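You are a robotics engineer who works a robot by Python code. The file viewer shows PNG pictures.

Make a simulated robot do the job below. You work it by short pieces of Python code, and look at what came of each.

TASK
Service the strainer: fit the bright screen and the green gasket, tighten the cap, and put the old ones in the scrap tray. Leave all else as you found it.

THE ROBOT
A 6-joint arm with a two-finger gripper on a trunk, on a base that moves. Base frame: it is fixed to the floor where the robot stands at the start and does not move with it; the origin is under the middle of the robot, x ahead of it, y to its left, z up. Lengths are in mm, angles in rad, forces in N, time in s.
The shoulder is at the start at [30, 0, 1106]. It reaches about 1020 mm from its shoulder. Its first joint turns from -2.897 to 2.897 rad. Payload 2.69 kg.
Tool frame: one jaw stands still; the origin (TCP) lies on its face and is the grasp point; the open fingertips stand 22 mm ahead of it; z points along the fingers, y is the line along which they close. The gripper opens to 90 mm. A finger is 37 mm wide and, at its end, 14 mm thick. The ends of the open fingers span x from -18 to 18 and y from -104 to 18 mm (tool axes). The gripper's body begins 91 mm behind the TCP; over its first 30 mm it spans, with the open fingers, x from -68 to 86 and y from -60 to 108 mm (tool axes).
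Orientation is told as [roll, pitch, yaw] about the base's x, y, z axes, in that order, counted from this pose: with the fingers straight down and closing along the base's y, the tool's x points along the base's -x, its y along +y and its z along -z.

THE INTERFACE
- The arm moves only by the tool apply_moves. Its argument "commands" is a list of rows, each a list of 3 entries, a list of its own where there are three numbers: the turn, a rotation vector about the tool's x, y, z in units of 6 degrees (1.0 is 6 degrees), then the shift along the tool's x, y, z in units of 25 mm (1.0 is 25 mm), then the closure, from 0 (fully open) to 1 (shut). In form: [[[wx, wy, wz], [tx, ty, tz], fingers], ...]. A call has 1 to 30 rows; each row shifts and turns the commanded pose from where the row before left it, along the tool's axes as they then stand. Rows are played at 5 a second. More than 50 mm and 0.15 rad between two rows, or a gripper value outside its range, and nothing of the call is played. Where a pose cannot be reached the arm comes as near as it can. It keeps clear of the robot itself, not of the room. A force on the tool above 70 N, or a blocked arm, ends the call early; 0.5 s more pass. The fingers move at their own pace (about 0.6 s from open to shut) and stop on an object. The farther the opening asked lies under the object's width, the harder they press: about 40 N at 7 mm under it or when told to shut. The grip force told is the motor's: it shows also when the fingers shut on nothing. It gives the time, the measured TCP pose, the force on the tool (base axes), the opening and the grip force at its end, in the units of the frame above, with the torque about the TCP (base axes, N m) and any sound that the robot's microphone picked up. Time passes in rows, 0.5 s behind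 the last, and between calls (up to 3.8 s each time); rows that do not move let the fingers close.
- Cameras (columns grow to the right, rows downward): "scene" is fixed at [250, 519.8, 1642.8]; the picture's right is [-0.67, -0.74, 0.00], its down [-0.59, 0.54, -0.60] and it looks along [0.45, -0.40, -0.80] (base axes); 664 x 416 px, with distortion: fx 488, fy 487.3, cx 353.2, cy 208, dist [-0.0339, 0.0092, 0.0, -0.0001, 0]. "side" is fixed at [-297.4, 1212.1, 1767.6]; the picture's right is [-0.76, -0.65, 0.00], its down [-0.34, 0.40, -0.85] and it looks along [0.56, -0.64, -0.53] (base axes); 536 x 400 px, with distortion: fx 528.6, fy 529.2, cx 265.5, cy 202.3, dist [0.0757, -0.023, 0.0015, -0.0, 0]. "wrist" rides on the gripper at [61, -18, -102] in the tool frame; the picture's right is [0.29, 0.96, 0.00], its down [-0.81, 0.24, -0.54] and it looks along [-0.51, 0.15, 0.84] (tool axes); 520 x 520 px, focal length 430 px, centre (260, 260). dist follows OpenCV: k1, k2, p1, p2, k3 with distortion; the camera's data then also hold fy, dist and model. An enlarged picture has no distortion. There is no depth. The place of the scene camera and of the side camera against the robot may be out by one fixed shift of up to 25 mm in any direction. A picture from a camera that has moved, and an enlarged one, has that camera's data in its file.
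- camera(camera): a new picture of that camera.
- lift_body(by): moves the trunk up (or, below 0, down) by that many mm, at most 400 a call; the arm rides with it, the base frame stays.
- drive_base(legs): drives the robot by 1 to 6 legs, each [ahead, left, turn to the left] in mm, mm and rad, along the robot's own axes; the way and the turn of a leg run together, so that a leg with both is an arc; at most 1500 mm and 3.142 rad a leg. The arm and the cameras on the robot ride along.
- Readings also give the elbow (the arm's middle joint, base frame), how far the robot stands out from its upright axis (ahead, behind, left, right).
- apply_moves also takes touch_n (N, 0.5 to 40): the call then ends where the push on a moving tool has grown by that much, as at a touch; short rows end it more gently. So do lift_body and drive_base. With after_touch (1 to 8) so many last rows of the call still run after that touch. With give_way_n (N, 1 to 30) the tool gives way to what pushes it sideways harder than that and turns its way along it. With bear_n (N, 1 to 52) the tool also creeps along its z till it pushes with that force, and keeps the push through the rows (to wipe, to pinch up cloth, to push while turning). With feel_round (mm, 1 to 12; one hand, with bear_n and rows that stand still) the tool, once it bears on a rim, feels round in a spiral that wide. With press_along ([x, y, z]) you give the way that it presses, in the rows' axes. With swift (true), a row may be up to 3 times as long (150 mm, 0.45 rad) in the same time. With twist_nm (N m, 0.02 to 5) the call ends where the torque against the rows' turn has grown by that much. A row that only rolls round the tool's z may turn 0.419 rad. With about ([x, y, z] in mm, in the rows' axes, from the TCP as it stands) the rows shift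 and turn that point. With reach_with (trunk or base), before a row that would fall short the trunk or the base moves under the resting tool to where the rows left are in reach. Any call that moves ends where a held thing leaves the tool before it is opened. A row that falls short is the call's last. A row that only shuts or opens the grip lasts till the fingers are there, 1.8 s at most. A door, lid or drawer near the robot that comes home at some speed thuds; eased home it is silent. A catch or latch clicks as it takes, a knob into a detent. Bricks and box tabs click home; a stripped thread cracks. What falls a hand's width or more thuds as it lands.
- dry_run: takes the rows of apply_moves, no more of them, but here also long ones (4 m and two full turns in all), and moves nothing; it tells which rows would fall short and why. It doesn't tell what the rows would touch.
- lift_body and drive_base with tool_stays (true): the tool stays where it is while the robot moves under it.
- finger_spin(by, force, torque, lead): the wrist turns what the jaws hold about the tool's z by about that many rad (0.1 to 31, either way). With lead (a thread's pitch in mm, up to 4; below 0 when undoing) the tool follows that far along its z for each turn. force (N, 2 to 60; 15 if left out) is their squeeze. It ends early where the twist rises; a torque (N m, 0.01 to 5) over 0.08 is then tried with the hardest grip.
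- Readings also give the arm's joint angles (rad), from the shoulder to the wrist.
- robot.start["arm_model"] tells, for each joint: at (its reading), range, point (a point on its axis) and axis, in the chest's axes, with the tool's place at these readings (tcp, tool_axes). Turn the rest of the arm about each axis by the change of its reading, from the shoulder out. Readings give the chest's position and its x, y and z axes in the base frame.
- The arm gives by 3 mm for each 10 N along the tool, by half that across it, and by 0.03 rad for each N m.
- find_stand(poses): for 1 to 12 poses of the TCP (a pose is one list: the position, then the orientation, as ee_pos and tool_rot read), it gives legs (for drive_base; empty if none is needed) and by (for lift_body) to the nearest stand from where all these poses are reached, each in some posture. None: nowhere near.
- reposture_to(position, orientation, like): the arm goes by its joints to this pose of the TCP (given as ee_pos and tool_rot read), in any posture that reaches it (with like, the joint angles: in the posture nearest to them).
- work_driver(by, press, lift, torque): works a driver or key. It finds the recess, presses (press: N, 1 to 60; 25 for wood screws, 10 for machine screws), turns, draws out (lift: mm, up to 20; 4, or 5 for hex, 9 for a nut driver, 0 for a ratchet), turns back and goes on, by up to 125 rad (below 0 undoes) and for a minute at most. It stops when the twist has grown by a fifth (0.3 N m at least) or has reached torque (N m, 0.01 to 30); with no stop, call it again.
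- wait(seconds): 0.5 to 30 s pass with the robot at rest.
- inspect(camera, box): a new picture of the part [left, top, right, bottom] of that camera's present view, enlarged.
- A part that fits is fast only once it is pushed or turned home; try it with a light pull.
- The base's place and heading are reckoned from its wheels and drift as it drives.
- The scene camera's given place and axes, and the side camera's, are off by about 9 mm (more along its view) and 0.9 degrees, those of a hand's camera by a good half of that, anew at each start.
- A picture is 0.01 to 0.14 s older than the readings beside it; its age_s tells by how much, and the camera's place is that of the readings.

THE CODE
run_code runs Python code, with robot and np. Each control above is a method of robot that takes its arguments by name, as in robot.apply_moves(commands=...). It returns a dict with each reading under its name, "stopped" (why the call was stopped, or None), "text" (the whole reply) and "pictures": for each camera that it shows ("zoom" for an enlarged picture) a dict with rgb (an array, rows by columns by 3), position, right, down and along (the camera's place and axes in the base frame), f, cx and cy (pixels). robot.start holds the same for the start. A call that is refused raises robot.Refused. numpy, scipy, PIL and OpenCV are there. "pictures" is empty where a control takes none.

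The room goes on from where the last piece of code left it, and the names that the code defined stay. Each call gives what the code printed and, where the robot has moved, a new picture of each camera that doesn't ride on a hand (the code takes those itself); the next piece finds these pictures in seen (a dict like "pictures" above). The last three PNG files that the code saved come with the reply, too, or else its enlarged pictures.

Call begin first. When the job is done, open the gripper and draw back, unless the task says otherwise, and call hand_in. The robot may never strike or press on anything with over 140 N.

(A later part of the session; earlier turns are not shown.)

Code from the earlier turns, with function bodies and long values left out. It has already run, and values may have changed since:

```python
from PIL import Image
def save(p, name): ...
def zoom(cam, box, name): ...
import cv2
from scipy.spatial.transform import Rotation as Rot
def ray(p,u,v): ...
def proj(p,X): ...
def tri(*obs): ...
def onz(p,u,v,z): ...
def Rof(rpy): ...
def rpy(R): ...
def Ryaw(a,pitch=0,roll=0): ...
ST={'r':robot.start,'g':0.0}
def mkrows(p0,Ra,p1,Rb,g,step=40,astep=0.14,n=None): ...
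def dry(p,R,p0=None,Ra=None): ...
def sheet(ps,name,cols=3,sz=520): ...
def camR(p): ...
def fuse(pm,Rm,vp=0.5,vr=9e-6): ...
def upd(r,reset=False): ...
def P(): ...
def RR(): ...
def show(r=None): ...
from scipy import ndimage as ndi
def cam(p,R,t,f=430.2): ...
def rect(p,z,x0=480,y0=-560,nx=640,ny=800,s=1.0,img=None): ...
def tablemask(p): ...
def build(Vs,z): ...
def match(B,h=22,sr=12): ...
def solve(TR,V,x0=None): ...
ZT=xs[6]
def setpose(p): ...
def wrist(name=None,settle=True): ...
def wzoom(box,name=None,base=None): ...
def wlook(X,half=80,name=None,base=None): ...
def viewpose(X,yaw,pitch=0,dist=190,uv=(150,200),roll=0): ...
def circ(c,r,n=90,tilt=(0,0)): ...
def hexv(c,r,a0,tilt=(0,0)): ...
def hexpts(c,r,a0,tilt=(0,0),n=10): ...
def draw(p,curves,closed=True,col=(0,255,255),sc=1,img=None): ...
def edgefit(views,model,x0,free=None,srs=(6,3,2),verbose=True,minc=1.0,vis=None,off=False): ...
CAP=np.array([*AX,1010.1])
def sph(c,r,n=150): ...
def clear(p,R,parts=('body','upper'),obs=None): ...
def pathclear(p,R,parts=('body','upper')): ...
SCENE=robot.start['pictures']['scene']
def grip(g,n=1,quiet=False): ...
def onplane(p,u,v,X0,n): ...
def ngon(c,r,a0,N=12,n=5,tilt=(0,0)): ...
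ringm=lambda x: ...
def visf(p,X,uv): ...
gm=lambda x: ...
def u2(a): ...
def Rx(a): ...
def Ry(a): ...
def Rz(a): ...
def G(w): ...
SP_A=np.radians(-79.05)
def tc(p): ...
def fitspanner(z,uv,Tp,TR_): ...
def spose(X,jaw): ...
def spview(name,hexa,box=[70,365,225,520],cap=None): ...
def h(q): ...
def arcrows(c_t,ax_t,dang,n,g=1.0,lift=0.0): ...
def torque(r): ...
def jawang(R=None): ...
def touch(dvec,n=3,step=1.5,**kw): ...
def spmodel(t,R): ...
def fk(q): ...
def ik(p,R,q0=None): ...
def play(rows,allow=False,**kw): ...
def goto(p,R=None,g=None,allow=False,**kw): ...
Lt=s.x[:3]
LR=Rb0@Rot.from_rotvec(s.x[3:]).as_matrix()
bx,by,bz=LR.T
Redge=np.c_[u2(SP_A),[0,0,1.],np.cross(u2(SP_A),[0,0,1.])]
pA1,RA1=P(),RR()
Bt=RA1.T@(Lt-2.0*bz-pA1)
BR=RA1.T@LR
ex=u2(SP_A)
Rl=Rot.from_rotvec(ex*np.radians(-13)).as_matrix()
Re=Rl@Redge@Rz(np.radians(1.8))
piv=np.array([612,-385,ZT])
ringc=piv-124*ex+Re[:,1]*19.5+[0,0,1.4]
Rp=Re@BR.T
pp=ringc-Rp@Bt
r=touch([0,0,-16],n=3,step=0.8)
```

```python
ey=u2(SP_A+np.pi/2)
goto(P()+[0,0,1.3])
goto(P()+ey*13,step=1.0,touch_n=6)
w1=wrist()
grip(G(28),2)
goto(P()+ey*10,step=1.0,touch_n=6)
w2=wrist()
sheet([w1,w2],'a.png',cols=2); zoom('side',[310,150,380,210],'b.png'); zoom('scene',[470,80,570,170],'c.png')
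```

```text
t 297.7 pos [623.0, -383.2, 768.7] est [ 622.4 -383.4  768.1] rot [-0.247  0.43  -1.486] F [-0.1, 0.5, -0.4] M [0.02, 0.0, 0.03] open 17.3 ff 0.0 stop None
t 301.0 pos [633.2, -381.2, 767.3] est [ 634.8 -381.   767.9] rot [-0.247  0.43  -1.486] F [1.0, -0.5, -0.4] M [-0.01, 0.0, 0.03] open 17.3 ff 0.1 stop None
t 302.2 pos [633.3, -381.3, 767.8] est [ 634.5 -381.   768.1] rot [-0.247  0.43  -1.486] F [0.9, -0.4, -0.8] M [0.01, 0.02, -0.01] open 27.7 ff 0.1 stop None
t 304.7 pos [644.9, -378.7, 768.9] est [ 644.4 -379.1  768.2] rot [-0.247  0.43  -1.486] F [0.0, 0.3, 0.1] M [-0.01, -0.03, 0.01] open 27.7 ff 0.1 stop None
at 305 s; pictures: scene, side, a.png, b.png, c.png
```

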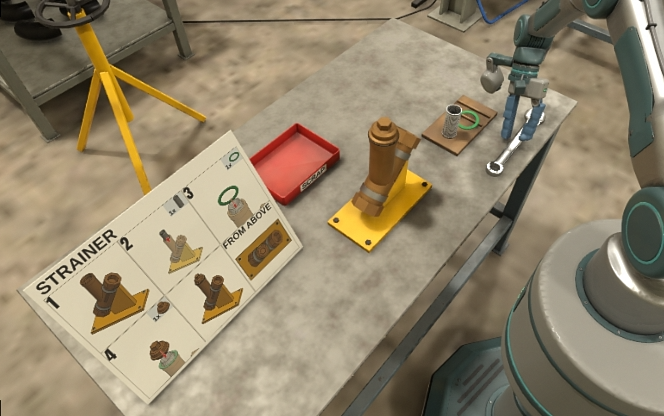

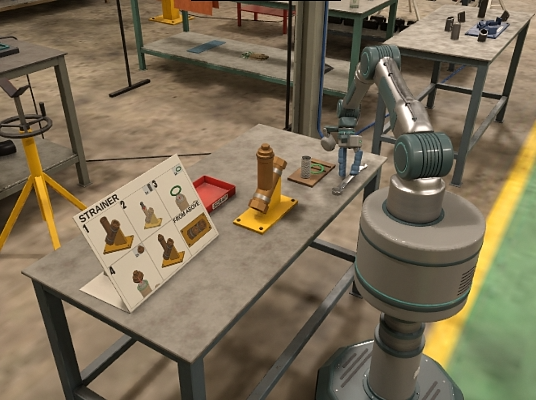

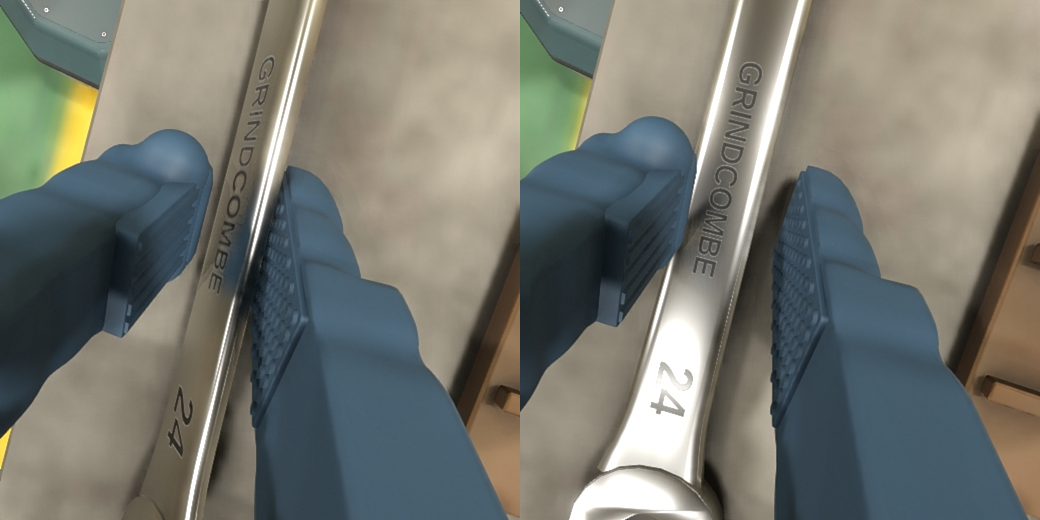

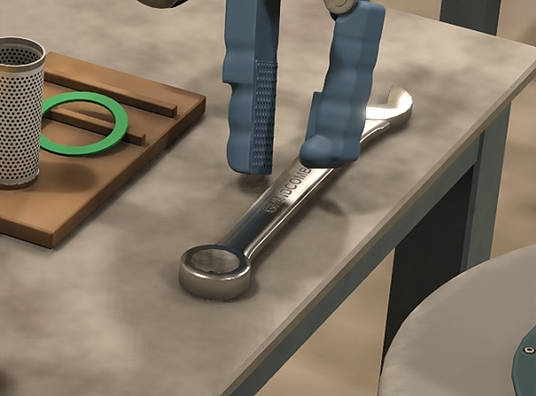

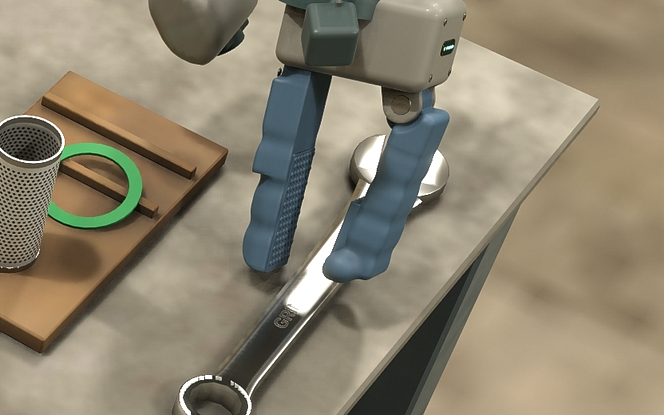

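```python
goto(P()+[0,0,120],step=20)
goto([620,-250,1080],Ryaw(-0.5),g=0)
CV2=[]
for a in (-0.3,1.2):
    p,R=viewpose(CAP,a,dist=200)
    goto(p,R,fingers=True)
    CV2.append(wlook(CAP-[0,0,15],half=100))
def fithex(views,c,guess=None):
    best=None
    for a in np.radians(np.arange(0,60,3)):
        sc_=0
        for p in views:
            im=cv2.GaussianBlur(np.asarray(p['rgb']).astype(np.float32),(0,0),2.5).sum(2); g=np.hypot(*np.gradient(im))
            uv=proj(p,np.vstack(hexpts(c,13.2,a))); sc_+=np.sqrt(ndi.map_coordinates(g,[uv[:,1],uv[:,0]],order=1)).mean()
        if best is None or sc_>best[0]: best=(sc_,a)
    return edgefit(views,lambda x:hexpts(x[:3],x[3],x[4]),[*c,12.8,best[1]],free=[0,1,2,4],off=len(views)>1,srs=(6,4,3,2))
hx=fithex(CV2,CAP+[0,0,0.3]); print(np.degrees(hx[4]))
sheet([draw(p,[hexv(hx[:3],hx[3],hx[4])]) for p in CV2],'a.png',cols=2)
zoom('side',[245,135,290,175],'b.png')
```

```text
t 306.9 pos [644.9, -378.6, 888.3] est [ 644.5 -379.   888.2] rot [-0.246  0.43  -1.485] F [0.3, 1.1, 0.0] M [0.02, -0.01, -0.01] open 27.7 ff 0.1 stop None
t 309.0 pos [620.3, -246.6, 1079.4] est [ 620.2 -247.5 1079.6] rot [-0.001 -0.001 -0.501] F [0.2, 0.8, 0.7] M [-0.01, -0.01, 0.03] open 89.7 ff 0.1 stop None
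t 311.9 pos [685.6, 76.4, 1088.6] est [ 685.4   76.7 1088.5] rot [-0.    -0.003 -0.304] F [0.1, -0.5, -0.8] M [0.03, 0.0, 0.01] open 89.7 ff 0.1 stop None
t 315.1 pos [655.7, 13.2, 1088.2] est [ 655.3   12.6 1088.2] rot [0.002 0.003 1.201] F [1.2, 0.3, -0.8] M [-0.03, -0.01, -0.02] open 89.7 ff 0.1 stop None
fit [ 705.221   29.213 1010.82    12.8      0.788] n 124 med 0.09 ('off', array([ 1.8,  1.5,  3.3, -0.7]))
45.14392247981436
at 316 s; pictures: scene, side, a.png, b.png
```

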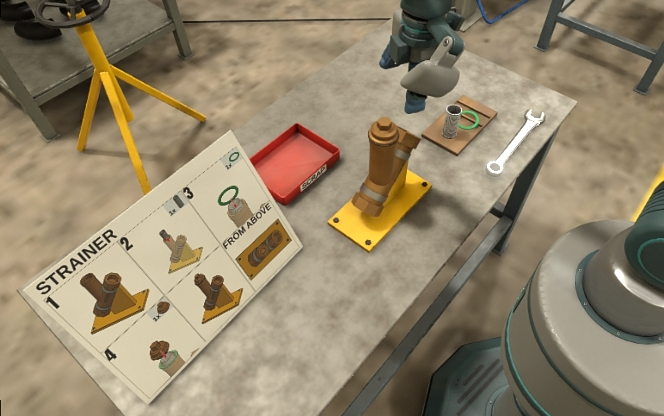

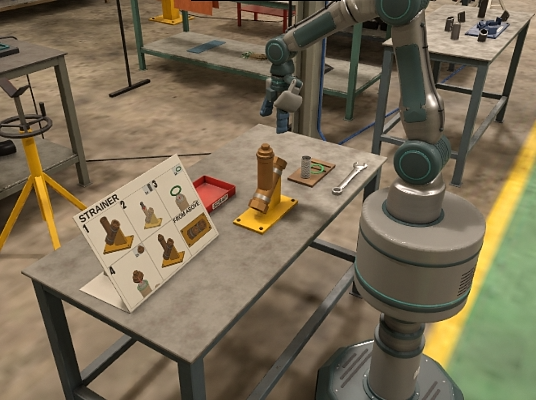

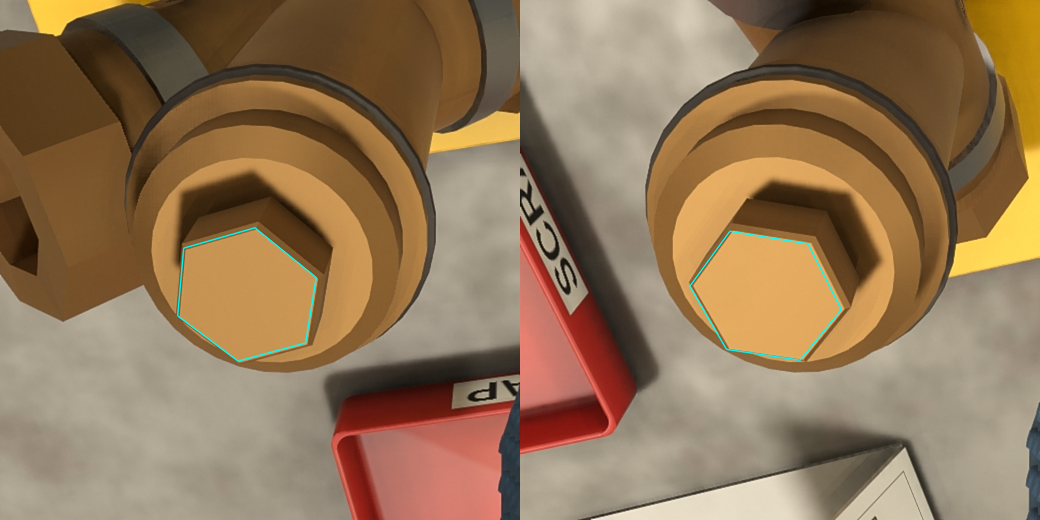

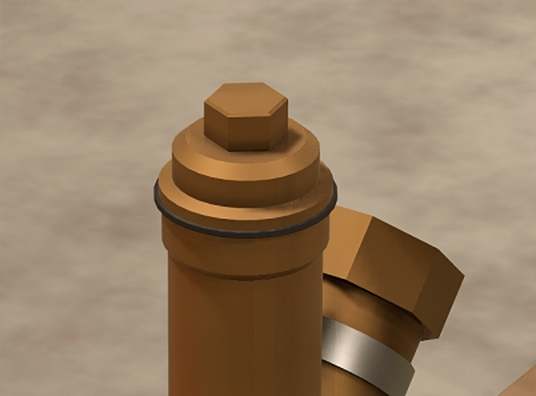

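```python
AX=np.array([705.35,29.05]); HEXA=hx[4]; ZTOP=1010.6
TILT=np.radians(6)
def hexgrip(c,ztop,yaw,gap=0.0,up=0.0):
    R=Ryaw(yaw)@Rx(-TILT); tip=np.array([c[0],c[1],ztop-14+0.9+up])+(13.2+gap)*u2(yaw+np.pi/2)
    return tip-R@[0,0,22],R
yaw0=HEXA-np.pi/3-2*np.pi/3; print(np.degrees(yaw0))
q=ST['r']['joint angles']
for y in np.linspace(1.2,yaw0,5).tolist()+np.linspace(yaw0,yaw0+5.3,7).tolist():
    q=ik(*hexgrip(AX,ZTOP,y),q); print(round(y,2),q)
p,R=hexgrip(AX,ZTOP,-0.6,2,50); goto(p,R,g=G(32))
p,R=hexgrip(AX,ZTOP,yaw0,2,50); goto(p,R)
p,R=hexgrip(AX,ZTOP,yaw0,2,16); goto(p,R,step=10)
w=wrist()
Image.fromarray(draw(w,[hexv([*AX,ZTOP],12.8,HEXA)],sc=2,col=(255,0,0))).save('a.png')
```

```text
-134.85607752018564
1.2 [-0.136  0.417  0.     1.836  0.063  0.982 -1.101]
0.31 [-0.122  0.397  0.     1.868  0.134  0.901 -0.273]
-0.58 [-0.129  0.373  0.     1.906  0.114  0.797  0.629]
-1.47 [-0.151  0.363 -0.     1.922 -0.005  0.752  1.62 ]
-2.35 [-0.172  0.375 -0.     1.903 -0.116  0.806  2.604]
-2.35 [-0.172  0.375 -0.     1.903 -0.116  0.806  2.604]
-1.47 [-0.151  0.363 -0.     1.922 -0.005  0.752  1.625]
-0.59 [-0.129  0.373  0.     1.907  0.113  0.796  0.64 ]
0.3 [-0.122  0.396  0.     1.869  0.134  0.899 -0.259]
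1.18 [-0.136  0.416  0.     1.836  0.065  0.98  -1.083]
2.06 [-0.159  0.419  0.     1.832 -0.039  0.99  -1.881]
2.95 [-0.176  0.402  0.     1.86  -0.121  0.921 -2.696]
t 318.6 pos [711.5, 39.4, 1068.8] est [ 711.9   39.5 1069. ] rot [ 0.106 -0.001 -0.6  ] F [-0.6, 0.5, 0.1] M [-0.02, -0.04, 0.0] open 31.7 ff 0.2 stop None
t 321.8 pos [715.2, 19.0, 1069.5] est [ 715.    19.3 1069.5] rot [ 0.104  0.001 -2.355] F [0.9, -0.2, 0.5] M [0.0, 0.0, -0.03] open 31.7 ff 0.1 stop None
t 322.9 pos [715.1, 19.6, 1035.7] est [ 714.8   19.8 1035.5] rot [ 0.104  0.    -2.354] F [-1.0, 0.7, 0.0] M [0.01, -0.02, -0.04] open 31.7 ff 0.0 stop None
at 323 s; pictures: scene, side, a.png
```

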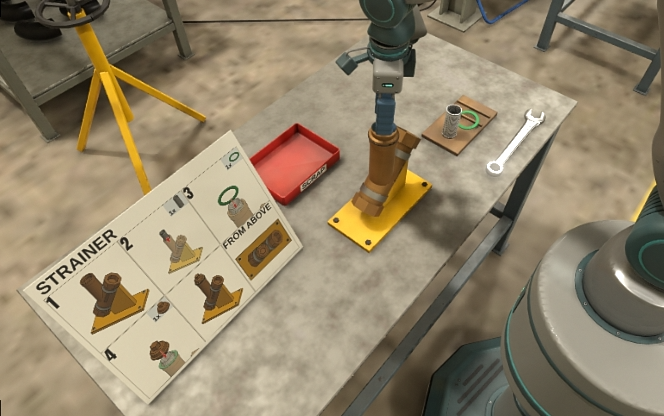

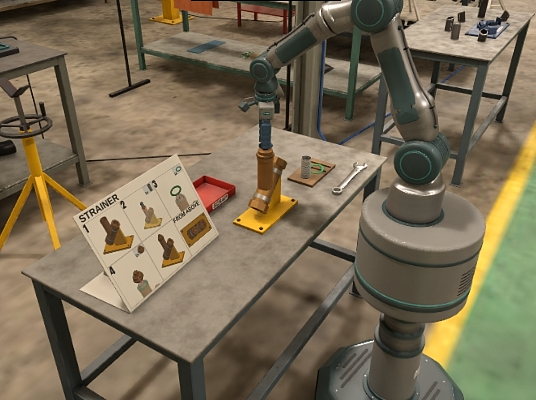

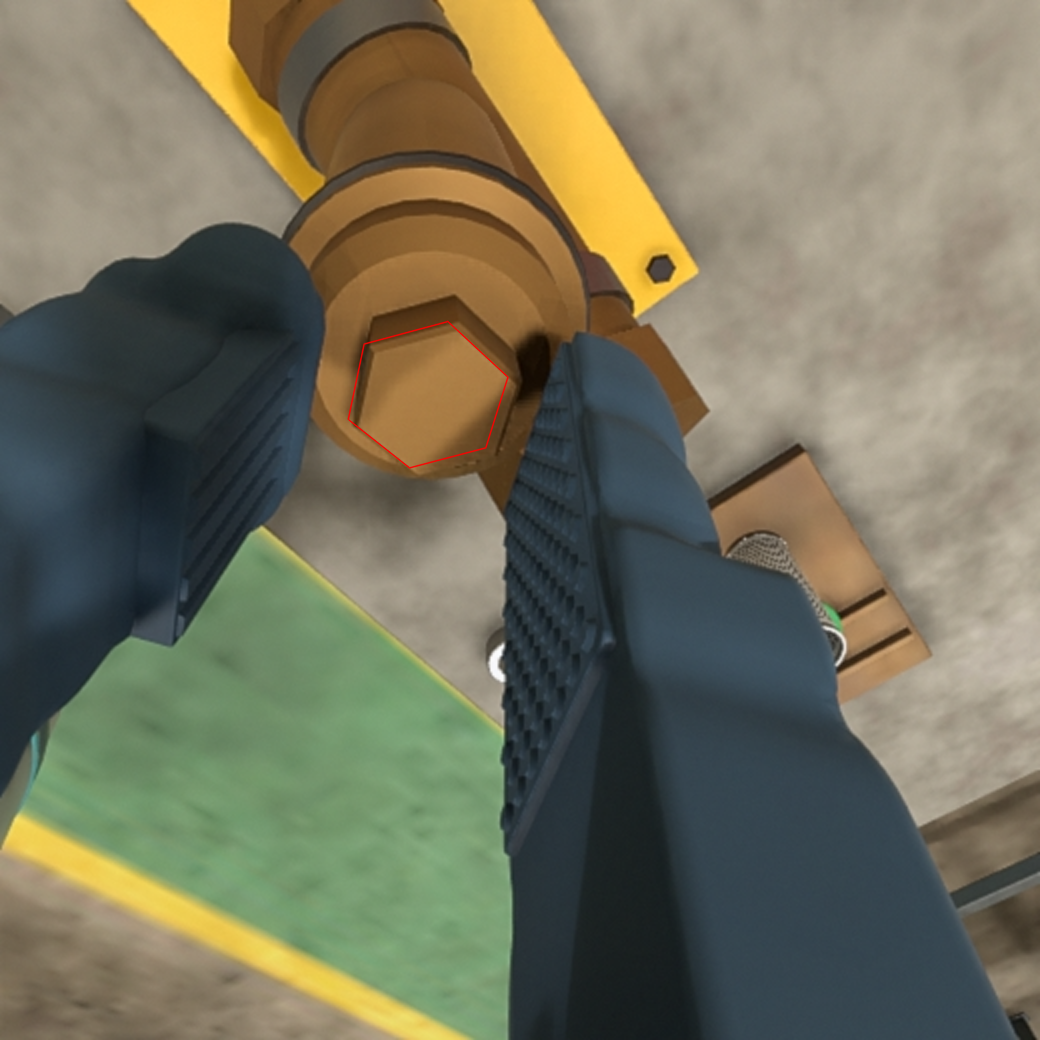

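```python
_wz0=wzoom
def wzoom(box,name=None,base=None):
    p=_wz0(box,name,base); s=p['f']/430.2; p['cx']+=0.5*(s-1); p['cy']+=0.5*(s-1); return p
z=wlook([*AX,ZTOP],half=70,base=w)
h1=edgefit([z],lambda x:hexpts(x[:3],x[3],x[4]),[*(AX+1.0*u2(yaw0+np.pi/2)[:2]),ZTOP,12.8,HEXA],free=[0,1,4],srs=(8,5,3,2))
h2=edgefit([z],lambda x:hexpts(x[:3],x[3],x[4]),h1,free=[0,1,2,4],srs=(3,2))
print('in tool',(h1[:3]-[*AX,ZTOP])@RR())
Image.fromarray(draw(z,[hexv(h1[:3],12.8,h1[4])],sc=2,col=(255,0,0))).save('a.png')
p,R=hexgrip(h1,ZTOP,yaw0,1.8,3); goto(p,R,step=2,touch_n=3)
r=touch([0,0,-6],n=2.5,step=0.5)
print(P()+RR()@[0,0,22])
wrist('b.png')
```

```text
fit [ 705.465   28.482 1010.6     12.8      0.789] n 43 med 0.2 
fit [ 705.421   28.42  1010.419   12.8      0.789] n 43 med 0.11 
in tool [-0.323  0.479  0.05 ]
t 325.4 pos [713.6, 18.4, 1022.2] est [ 714.3   19.3 1022.3] rot [ 0.105  0.    -2.354] F [-0.3, 0.1, -0.3] M [0.0, 0.03, 0.02] open 31.7 ff 0.0 stop None
t 328.1 pos [713.1, 19.0, 1019.6] est [ 713.1   19.  1019.6] rot [ 0.105  0.001 -2.354] F [0.3, -0.2, 1.9] M [-0.03, -0.02, 0.02] open 31.7 ff 0.0 stop stopped in row 11: the force on the tool changed by as much as was asked; the commanded pose now lies on the row's line, as far along as the tool got
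[714.755  17.39  997.705]
at 329 s; pictures: scene, side, a.png, b.png
```

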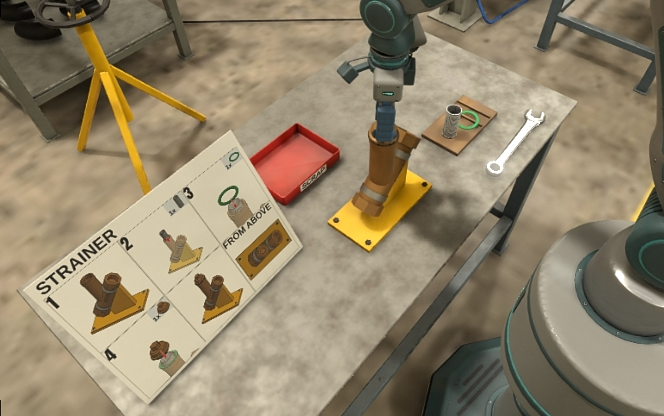

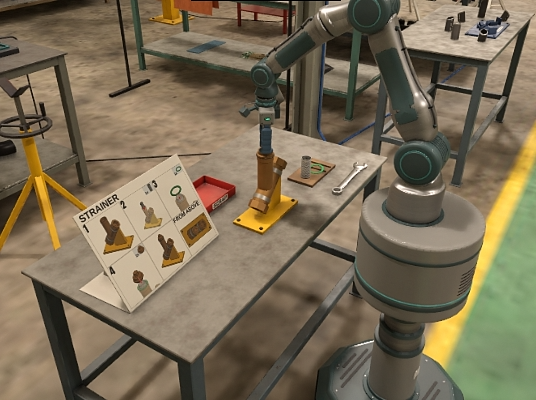

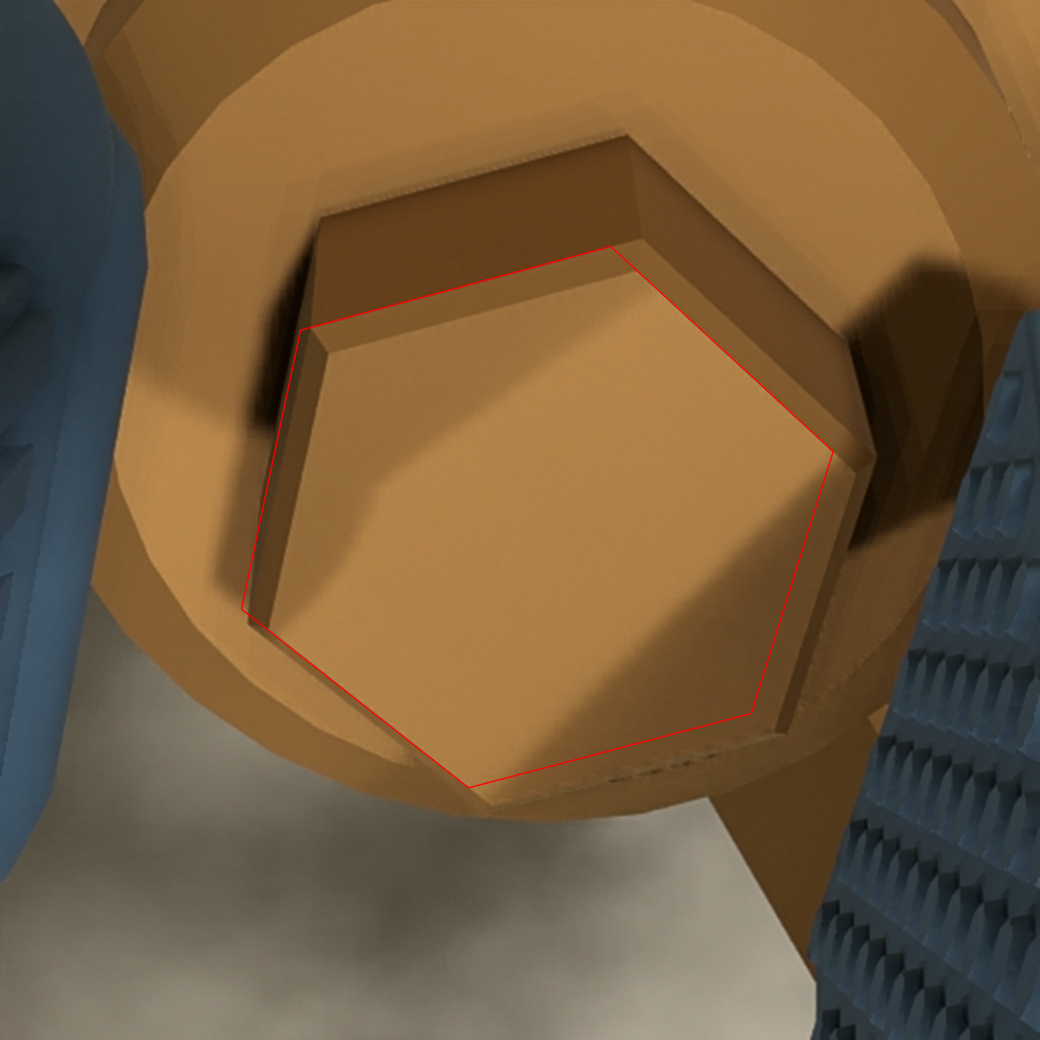

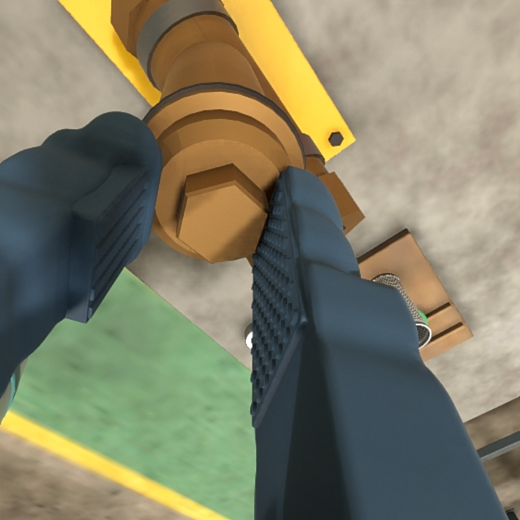

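```python
def hexfrom(z,pts,ztop):
    X=np.array([onz(z,*h(q),ztop) for q in pts]); c=X.mean(0); d=X-c; a=np.angle(np.exp(6j*np.arctan2(d[:,1],d[:,0])).mean())/6
    return [*c,12.8,a]
h1=edgefit([z],lambda x:hexpts(x[:3],x[3],x[4]),hexfrom(z,[(329,352),(637,271),(856,472),(775,732),(493,806),(268,628)],ZTOP),free=[0,1,2,4],srs=(4,3,2))
print('in tool',(h1[:3]-[*AX,ZTOP])@z['R'], z['tcp'])
goto(P()+[0,0,0.9])
r=play([[[0,0,0],[0,0,0],G(w_)] for w_ in (27,23,19,0,0,0)]); show()
w=wrist(); z=wlook([*AX,ZTOP],half=70,base=w); save(z,'a.png')
Image.fromarray(draw(z,[hexv([*AX,ZTOP],12.8,HEXA)],sc=2,col=(255,0,0))).save('a.png')
zoom('side',[240,125,295,175],'b.png')
```

```text
fit [ 705.805   27.016 1010.427   12.8     -0.259] n 57 med 0.04 
in tool [-1.123  1.728  0.353] [ 714.75    19.973 1035.77 ]
t 328.9 pos [713.5, 19.0, 1020.3] est [ 713.    19.4 1019.9] rot [ 0.105  0.    -2.351] F [0.3, 0.5, -0.5] M [0.0, -0.03, 0.02] open 31.7 ff 0.0 stop None
t 330.8 pos [712.8, 20.3, 1019.8] est [ 713.    19.6 1019.9] rot [ 0.105  0.    -2.352] F [-2.8, 1.4, 0.7] M [-0.09, -0.07, -0.01] open 23.3 ff 39.6 stop None
at 331 s; pictures: scene, side, a.png, b.png
```

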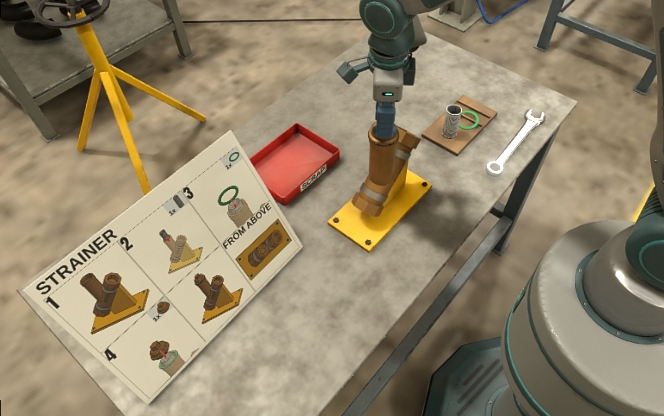

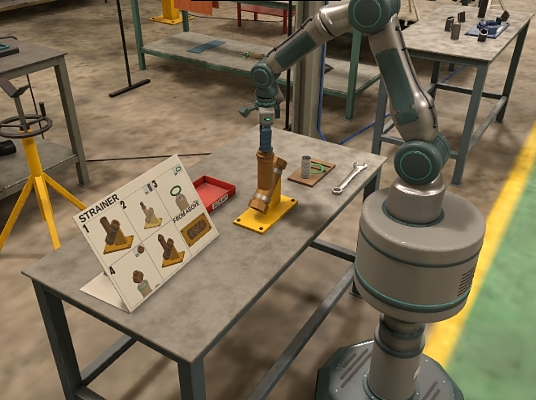

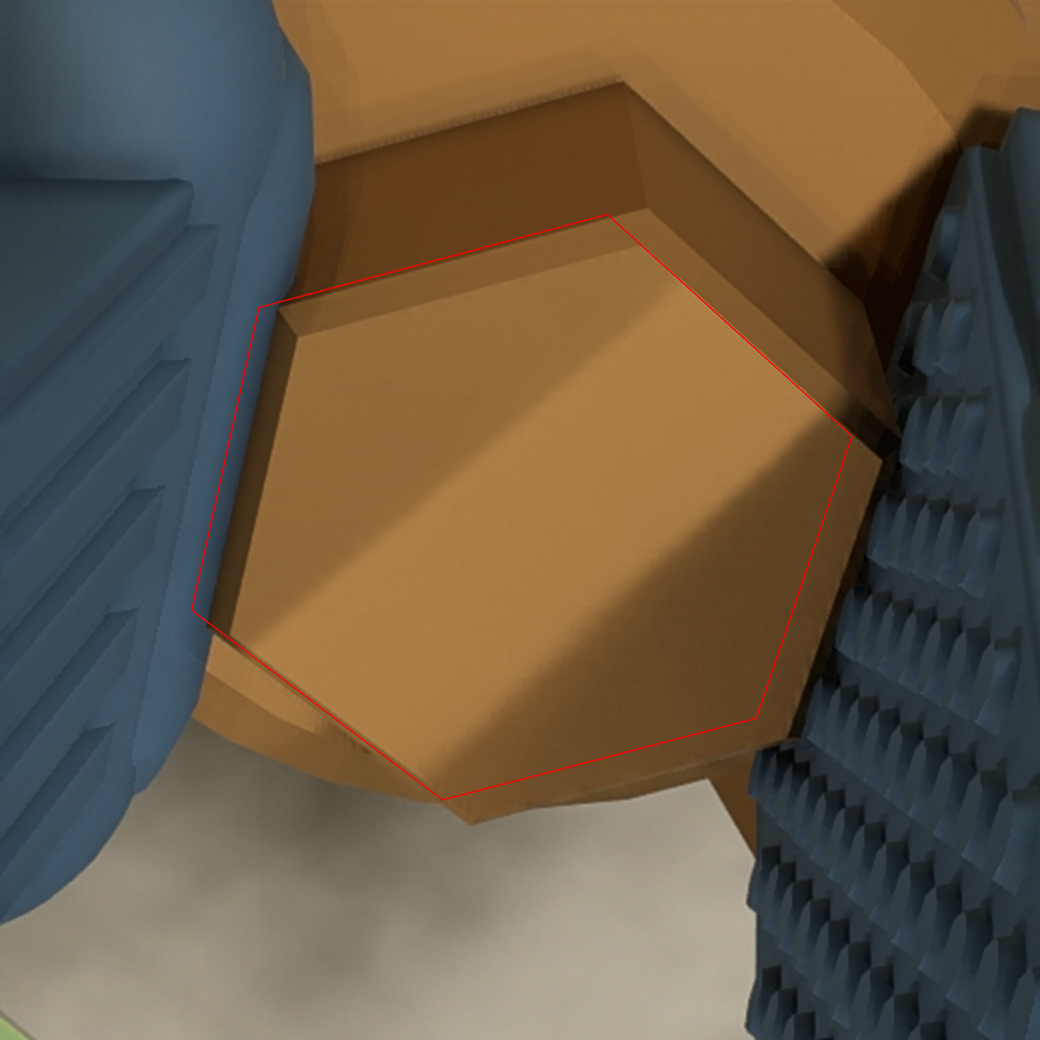

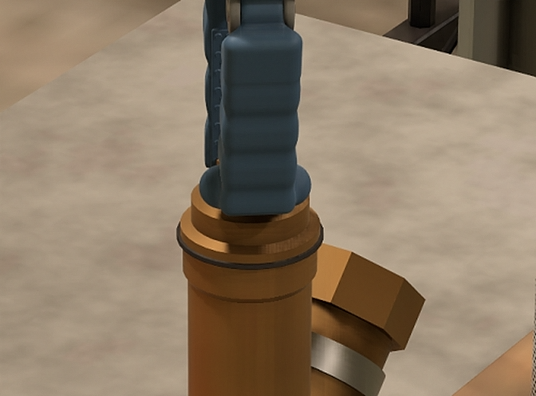

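```python
h2=edgefit([z],lambda x:hexpts(x[:3],x[3],x[4]),hexfrom(z,[(298,336),(640,244),(882,460),(788,738),(472,823),(231,634)],ZTOP),free=[0,1,2,4],srs=(4,3,2))
HC_t=(h2[:3]-z['tcp'])@z['R']; UP_t=z['R'][2].copy(); print('hex top centre in tool',HC_t,'flat edge y',(HC_t-UP_t*1.0+12*(u2(yaw0+np.pi/2)@z['R'])))
def still(n=4):
    r=play([[[0,0,0],[0,0,0],ST['g']]]*n); return np.array(r.get('mean force',r['ft_force']))
def ease(F,fz=0.0,gain=0.8,lim=1.5):
    d=np.array([F[0]*0.15,F[1]*0.15,(F[2]-fz)*0.3])*gain; d=np.clip(d,-lim,lim)
    return d
def shiftrow(dw): return [[[0,0,0],list(map(float,RR().T@dw/25)),ST['g']]]
def capturn(deg,lead,dw=np.zeros(3),n=None,**kw):
    n=n or max(2,int(np.ceil(abs(deg)/5)))
    rows=shiftrow(dw)+arcrows(HC_t,UP_t,np.radians(deg)/n,n,lift=lead*deg/360/n)+[[[0,0,0],[0,0,0],1.0]]*3
    r=play(rows,**kw); return r,np.array(r.get('mean force',r['ft_force']))
F=still(); print(F)
CAP=np.array([*AX,ZTOP]); turned=0; lead=2.5
for i in range(6):
    dw=ease(F,fz=-1.0)
    r,F=capturn(25,lead,dw); turned+=25
    print(turned,'dw',dw.round(2),'F',F,'M',r['moment'],'cap',(P()+RR()@HC_t).round(2),'open',r['opening'],'tilt',(RR()@UP_t)[:2])
    if np.linalg.norm(F)>14: break
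wrist('a.png')
```

```text
fit [ 705.764   27.181 1010.111   12.8     -0.258] n 58 med 0.12 
hex top centre in tool [  0.175 -11.065   8.651] flat edge y [ 0.155  0.759 10.932]
[-2.12  1.62  0.39]
25 dw [-0.25  0.19  0.33] F [-2.03  1.18  1.06] M [0.13, -0.12, -0.08] cap [ 705.59   27.72 1010.63] open 23.3 tilt [-0.001  0.001]
50 dw [-0.24  0.14  0.49] F [-2.35  1.91  0.59] M [-0.03, -0.06, 0.0] cap [ 705.32   28.16 1011.08] open 23.3 tilt [-0.001  0.001]
75 dw [-0.28  0.23  0.38] F [-3.15  1.93  0.38] M [-0.11, -0.01, -0.1] cap [ 705.04   28.4  1011.37] open 23.3 tilt [-0.001  0.001]
100 dw [-0.38  0.23  0.33] F [-2.44  0.64 -2.59] M [-0.11, -0.09, -0.04] cap [ 704.77   28.78 1011.57] open 23.3 tilt [-0.002  0.001]
125 dw [-0.29  0.08 -0.38] F [-1.97 -0.32  1.24] M [-0.01, 0.01, -0.05] cap [ 704.86   29.05 1011.17] open 23.3 tilt [-0.001  0.   ]
150 dw [-0.24 -0.04  0.54] F [-1.39 -0.6   0.69] M [0.01, 0.08, 0.01] cap [ 704.46   28.7  1012.06] open 23.3 tilt [-0.001 -0.001]
at 344 s; pictures: scene, side, a.png
```

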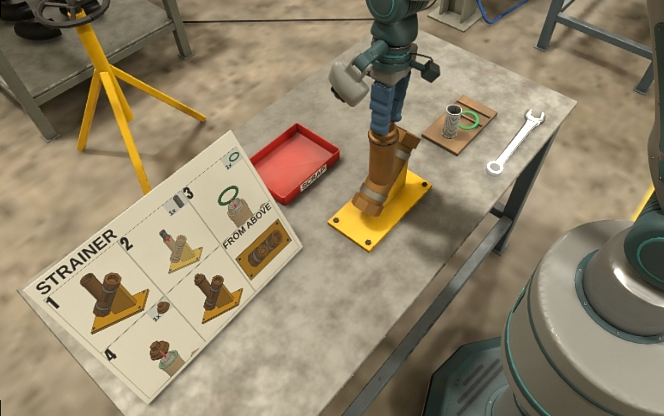

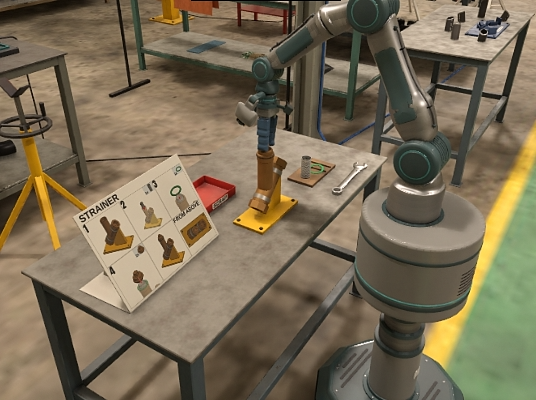

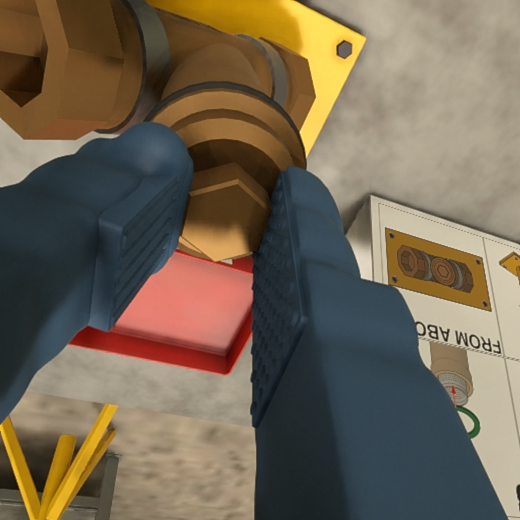

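```python
for i in range(6):
    dw=ease(F,fz=-3.5)
    r,F=capturn(25,lead,dw); turned+=25
    print(turned,'dw',dw.round(2),'F',F,'M',r['moment'],'cap',(P()+RR()@HC_t).round(2),'open',r['opening'],'j7',r['joint angles'][6])
    if np.linalg.norm(F)>14: break
wrist('a.png'); zoom('side',[240,125,295,175],'b.png')
```

```text
175 dw [-0.17 -0.07  1.01] F [-1.48 -2.57 -2.9 ] M [0.08, -0.13, -0.02] cap [ 704.58   28.72 1012.65] open 23.3 j7 -0.641
200 dw [-0.18 -0.31  0.14] F [-2.    0.02 -2.5 ] M [0.17, -0.07, 0.01] cap [ 704.44   28.47 1012.4 ] open 23.3 j7 -1.04
225 dw [-0.24  0.    0.24] F [ 0.4  -1.9  -2.91] M [-0.06, -0.06, -0.01] cap [ 704.44   28.24 1012.53] open 23.3 j7 -1.433
250 dw [ 0.05 -0.23  0.14] F [ 2.58 -0.27 -2.67] M [0.04, 0.0, 0.02] cap [ 704.31   28.13 1012.69] open 23.3 j7 -1.829
275 dw [ 0.31 -0.03  0.2 ] F [ 1.71 -1.33 -3.12] M [0.11, 0.04, 0.05] cap [ 704.75   27.98 1012.93] open 23.3 j7 -2.22
300 dw [ 0.21 -0.16  0.09] F [ 0.56  0.88 -2.69] M [0.01, -0.02, 0.0] cap [ 704.96   27.69 1013.02] open 23.3 j7 -2.625
at 356 s; pictures: scene, side, a.png, b.png
```

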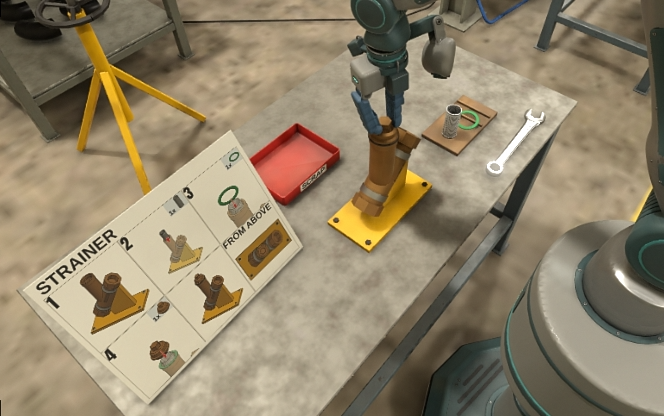

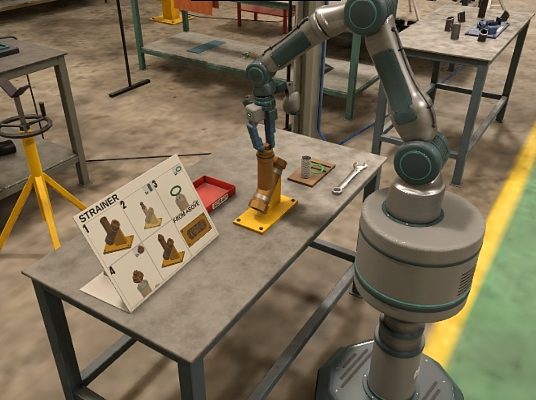

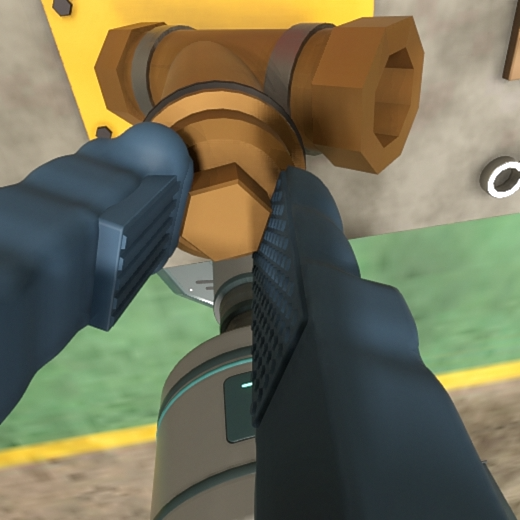

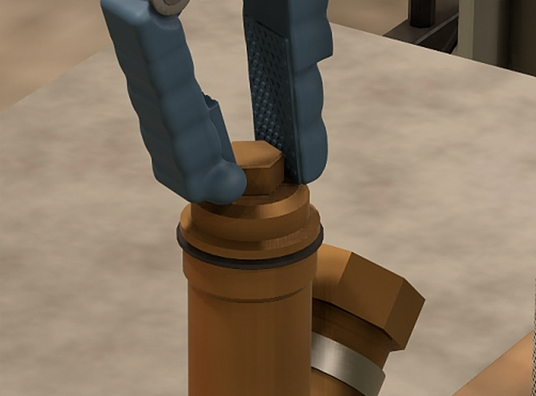

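```python
for i in range(3):
    play(shiftrow(np.array([0,0,0.6]))); F=still(); print(F,(P()+RR()@HC_t).round(2))
    if F[2]<-5.5: break
zoom('side',[245,135,290,175],'b.png')
```

```text
[ 1.23 -0.66 -5.21] [ 704.91   28.06 1013.37]
[ 1.37 -1.15 -5.77] [ 704.91   28.06 1013.96]
at 359 s; pictures: scene, side, b.png
```

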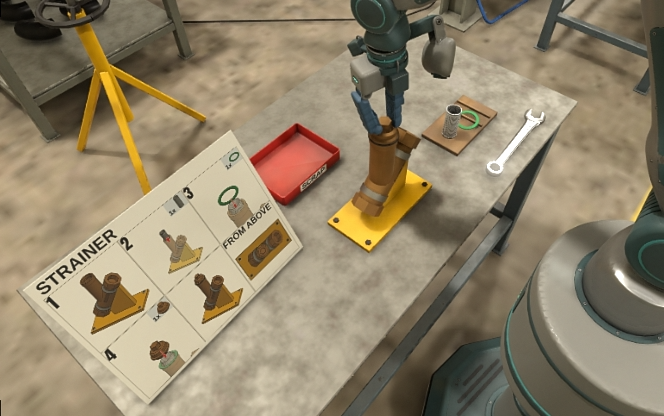

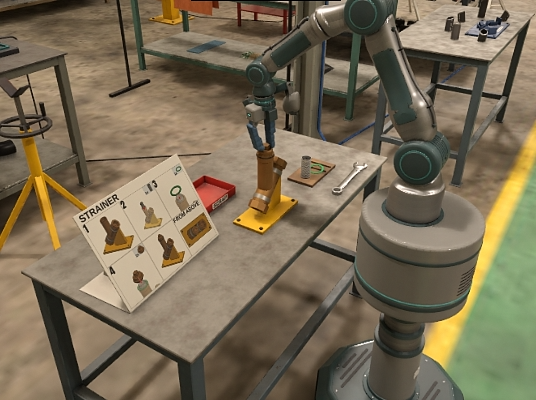

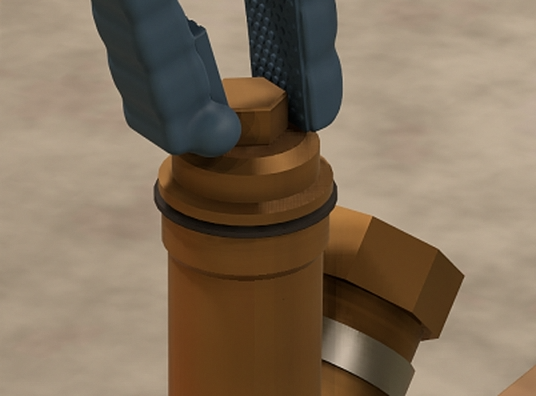

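```python
def release():
    F=still(); play(shiftrow(ease(F,gain=1,lim=2.5))); F=still(); c=P()+RR()@HC_t
    grip(G(32),2,quiet=True)
    yd=RR()[:,1].copy(); yd[2]=0
    goto(P()+2*yd+[0,0,0.5],quiet=True); goto(P()+[0,0,20],step=7,quiet=True)
    return c
def lookhex(c,a,name=None):
    w=wrist(); z=wlook(c,half=70,base=w)
    im=cv2.GaussianBlur(np.asarray(z['rgb']).astype(np.float32),(0,0),1.5).sum(2); g=np.sqrt(np.hypot(*np.gradient(im)))
    best=(-1,)
    for dx in np.arange(-3,3.01,0.2):
        for dy in np.arange(-3,3.01,0.2):
            for da in (-0.04,0,0.04):
                cc=np.array(c)+[dx,dy,0]
                uv=proj(z,np.vstack(hexpts(cc,12.8,a+da,n=6)+hexpts(cc-[0,0,1.0],13.86,a+da,n=6))); s_=ndi.map_coordinates(g,[uv[:,1],uv[:,0]],order=1).mean()
                if s_>best[0]: best=(s_,cc,a+da)
    x=edgefit([z],lambda x:hexpts(x[:3],x[3],x[4]),[*best[1],12.8,best[2]],free=[0,1,2,4],srs=(3,2,2))
    if name: Image.fromarray(draw(z,[hexv(x[:3],12.8,x[4])],col=(255,0,0))).save(name)
    return x
def regrip(c,yaw,name='a.png'):
    y=rpy(RR())[2]; n=int(np.ceil(abs(yaw-y)/2.0))
    for yy in np.linspace(y,yaw,n+1)[1:]:
        goto(*hexgrip(c,c[2],yy,2,19),g=G(32),quiet=True)
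    x=lookhex(c,yaw,name); yaw=x[4]
    p,R=hexgrip(x,x[2],yaw,1.0,4); goto(p,R,step=2.5,touch_n=3,quiet=True)
    r=touch([0,0,-7],n=2.5,step=0.6,quiet=True); print('tip',(P()+RR()@[0,0,22]).round(1))
    goto(P()+[0,0,0.9],quiet=True)
    play([[[0,0,0],[0,0,0],G(w_)] for w_ in (27,23,19,0,0,0)]); show()
    return x
c=release(); print(c)
x=regrip(np.array([*AX,1012.4]),yaw0)
x=lookhex(P()+RR()@HC_t,yaw0,'b.png'); print((x[:3]-P())@RR(),HC_t)
```

```text
[ 705.117   27.9   1012.268]
fit [ 705.313   28.233 1012.186   12.8     -2.355] n 54 med 0.05 
t 377.6 pos [713.3, 19.6, 1020.3] est [ 713.3   19.6 1020.3] rot [ 0.108 -0.007 -2.355] F [-0.4, 0.1, 0.7] M [0.0, -0.02, 0.03] open 32.1 ff 0.1 stop stopped in row 9: the force on the tool changed by as much as was asked; the commanded pose now lies on the row's line, as far along as the tool got
tip [714.9  17.8 998.4]
t 380.4 pos [712.2, 20.3, 1021.5] est [ 713.2   19.6 1021.5] rot [ 0.108 -0.007 -2.355] F [-4.8, 3.7, -0.1] M [-0.03, -0.11, -0.03] open 23.0 ff 38.9 stop None
fit [ 705.843   27.208 1012.44    12.8     -2.354] n 58 med 0.07 
[  0.269 -11.103   7.976] [  0.175 -11.065   8.651]
at 381 s; pictures: scene, side, a.png, b.png
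```

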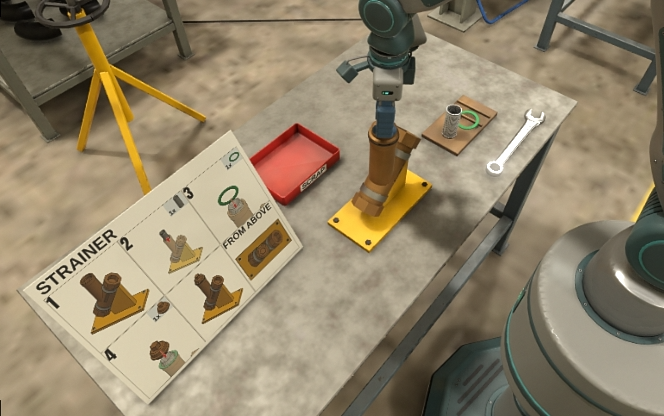

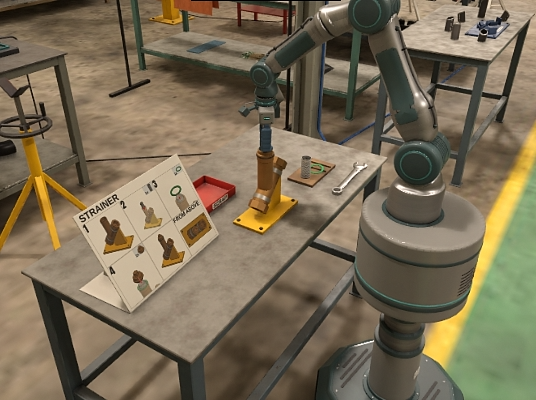

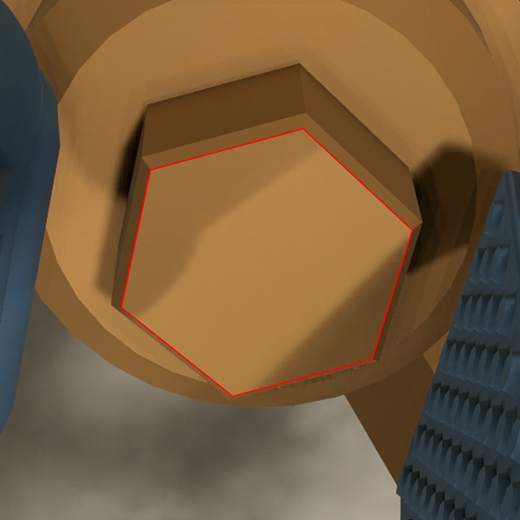

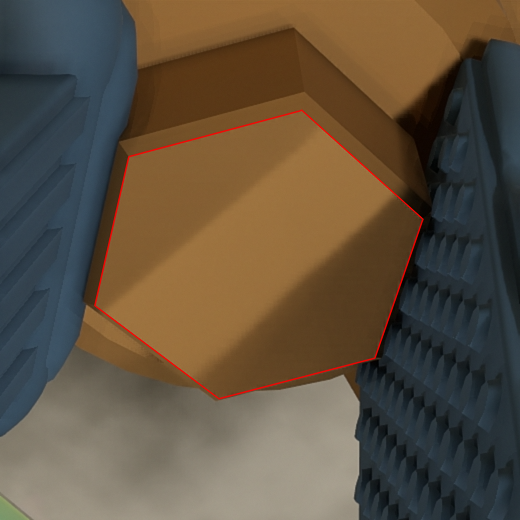

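```python
HC_t=(x[:3]-P())@RR(); UP_t=RR()[2].copy()
F=still(); play(shiftrow(ease(F,gain=1))); F=still(); print(F)
z0=(P()+RR()@HC_t)[2]; t0=turned
for i in range(12):
    dw=ease(F,fz=-4.5)
    r,F=capturn(25,2.3,dw); turned+=25; c=P()+RR()@HC_t
    ex_=c[2]-z0-2.3*(turned-t0)/360
    print(turned,'dw',dw.round(2),'F',F,'M',r['moment'],'cap',c.round(2),'extra',round(ex_,2),'open',r['opening'],'j7',r['joint angles'][6])
    if np.linalg.norm(F)>14 or ex_>3.0: break
wrist('a.png'); zoom('side',[245,130,290,175],'b.png')
```

```text
[-4.08  3.69 -0.12]
325 dw [-0.49  0.44  1.05] F [-0.76  2.92 -3.78] M [-0.13, 0.09, -0.11] cap [ 705.09   28.17 1013.61] extra 0.99 open 23.0 j7 2.138
350 dw [-0.09  0.35  0.17] F [-1.43  2.5  -3.86] M [0.02, -0.06, -0.07] cap [ 705.04   28.9  1013.49] extra 0.71 open 23.0 j7 1.648
375 dw [-0.17  0.3   0.15] F [-1.62  2.54 -4.37] M [0.01, -0.03, -0.11] cap [ 704.84   28.88 1013.39] extra 0.45 open 23.0 j7 1.148
400 dw [-0.19  0.3   0.03] F [-1.05  0.75 -1.63] M [-0.21, 0.15, -0.08] cap [ 705.15   29.25 1013.51] extra 0.41 open 23.0 j7 0.667
425 dw [-0.13  0.09  0.69] F [-2.55  0.42 -3.74] M [-0.17, 0.14, -0.01] cap [ 705.01   29.22 1014.04] extra 0.78 open 23.0 j7 0.206
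450 dw [-0.31  0.05  0.18] F [ 0.15 -0.46 -4.3 ] M [-0.2, 0.12, -0.03] cap [ 704.47   29.12 1014.34] extra 0.93 open 23.0 j7 -0.232
475 dw [ 0.02 -0.06  0.05] F [-1.65 -2.34 -4.74] M [-0.01, 0.0, -0.1] cap [ 704.55   28.94 1014.2 ] extra 0.62 open 23.0 j7 -0.648
500 dw [-0.2  -0.28 -0.06] F [-0.92  0.52 -0.76] M [0.02, -0.04, 0.0] cap [ 704.55   28.72 1014.  ] extra 0.26 open 23.0 j7 -1.056
525 dw [-0.11  0.06  0.9 ] F [ 0.15 -1.49 -4.36] M [0.03, -0.04, 0.01] cap [ 704.59   28.49 1014.73] extra 0.84 open 23.0 j7 -1.447
550 dw [ 0.02 -0.18  0.03] F [ 1.81 -1.85 -4.42] M [0.03, -0.02, -0.06] cap [ 704.8    28.17 1014.13] extra 0.08 open 23.0 j7 -1.841
575 dw [ 0.22 -0.22  0.02] F [ 0.47 -0.84 -4.58] M [0.04, -0.04, 0.0] cap [ 704.89   28.2  1014.11] extra -0.11 open 23.0 j7 -2.234
600 dw [ 0.06 -0.1  -0.02] F [ 0.25  1.07 -4.7 ] M [0.0, -0.02, -0.02] cap [ 705.04   28.46 1014.1 ] extra -0.28 open 23.0 j7 -2.637
at 407 s; pictures: scene, side, a.png, b.png
```

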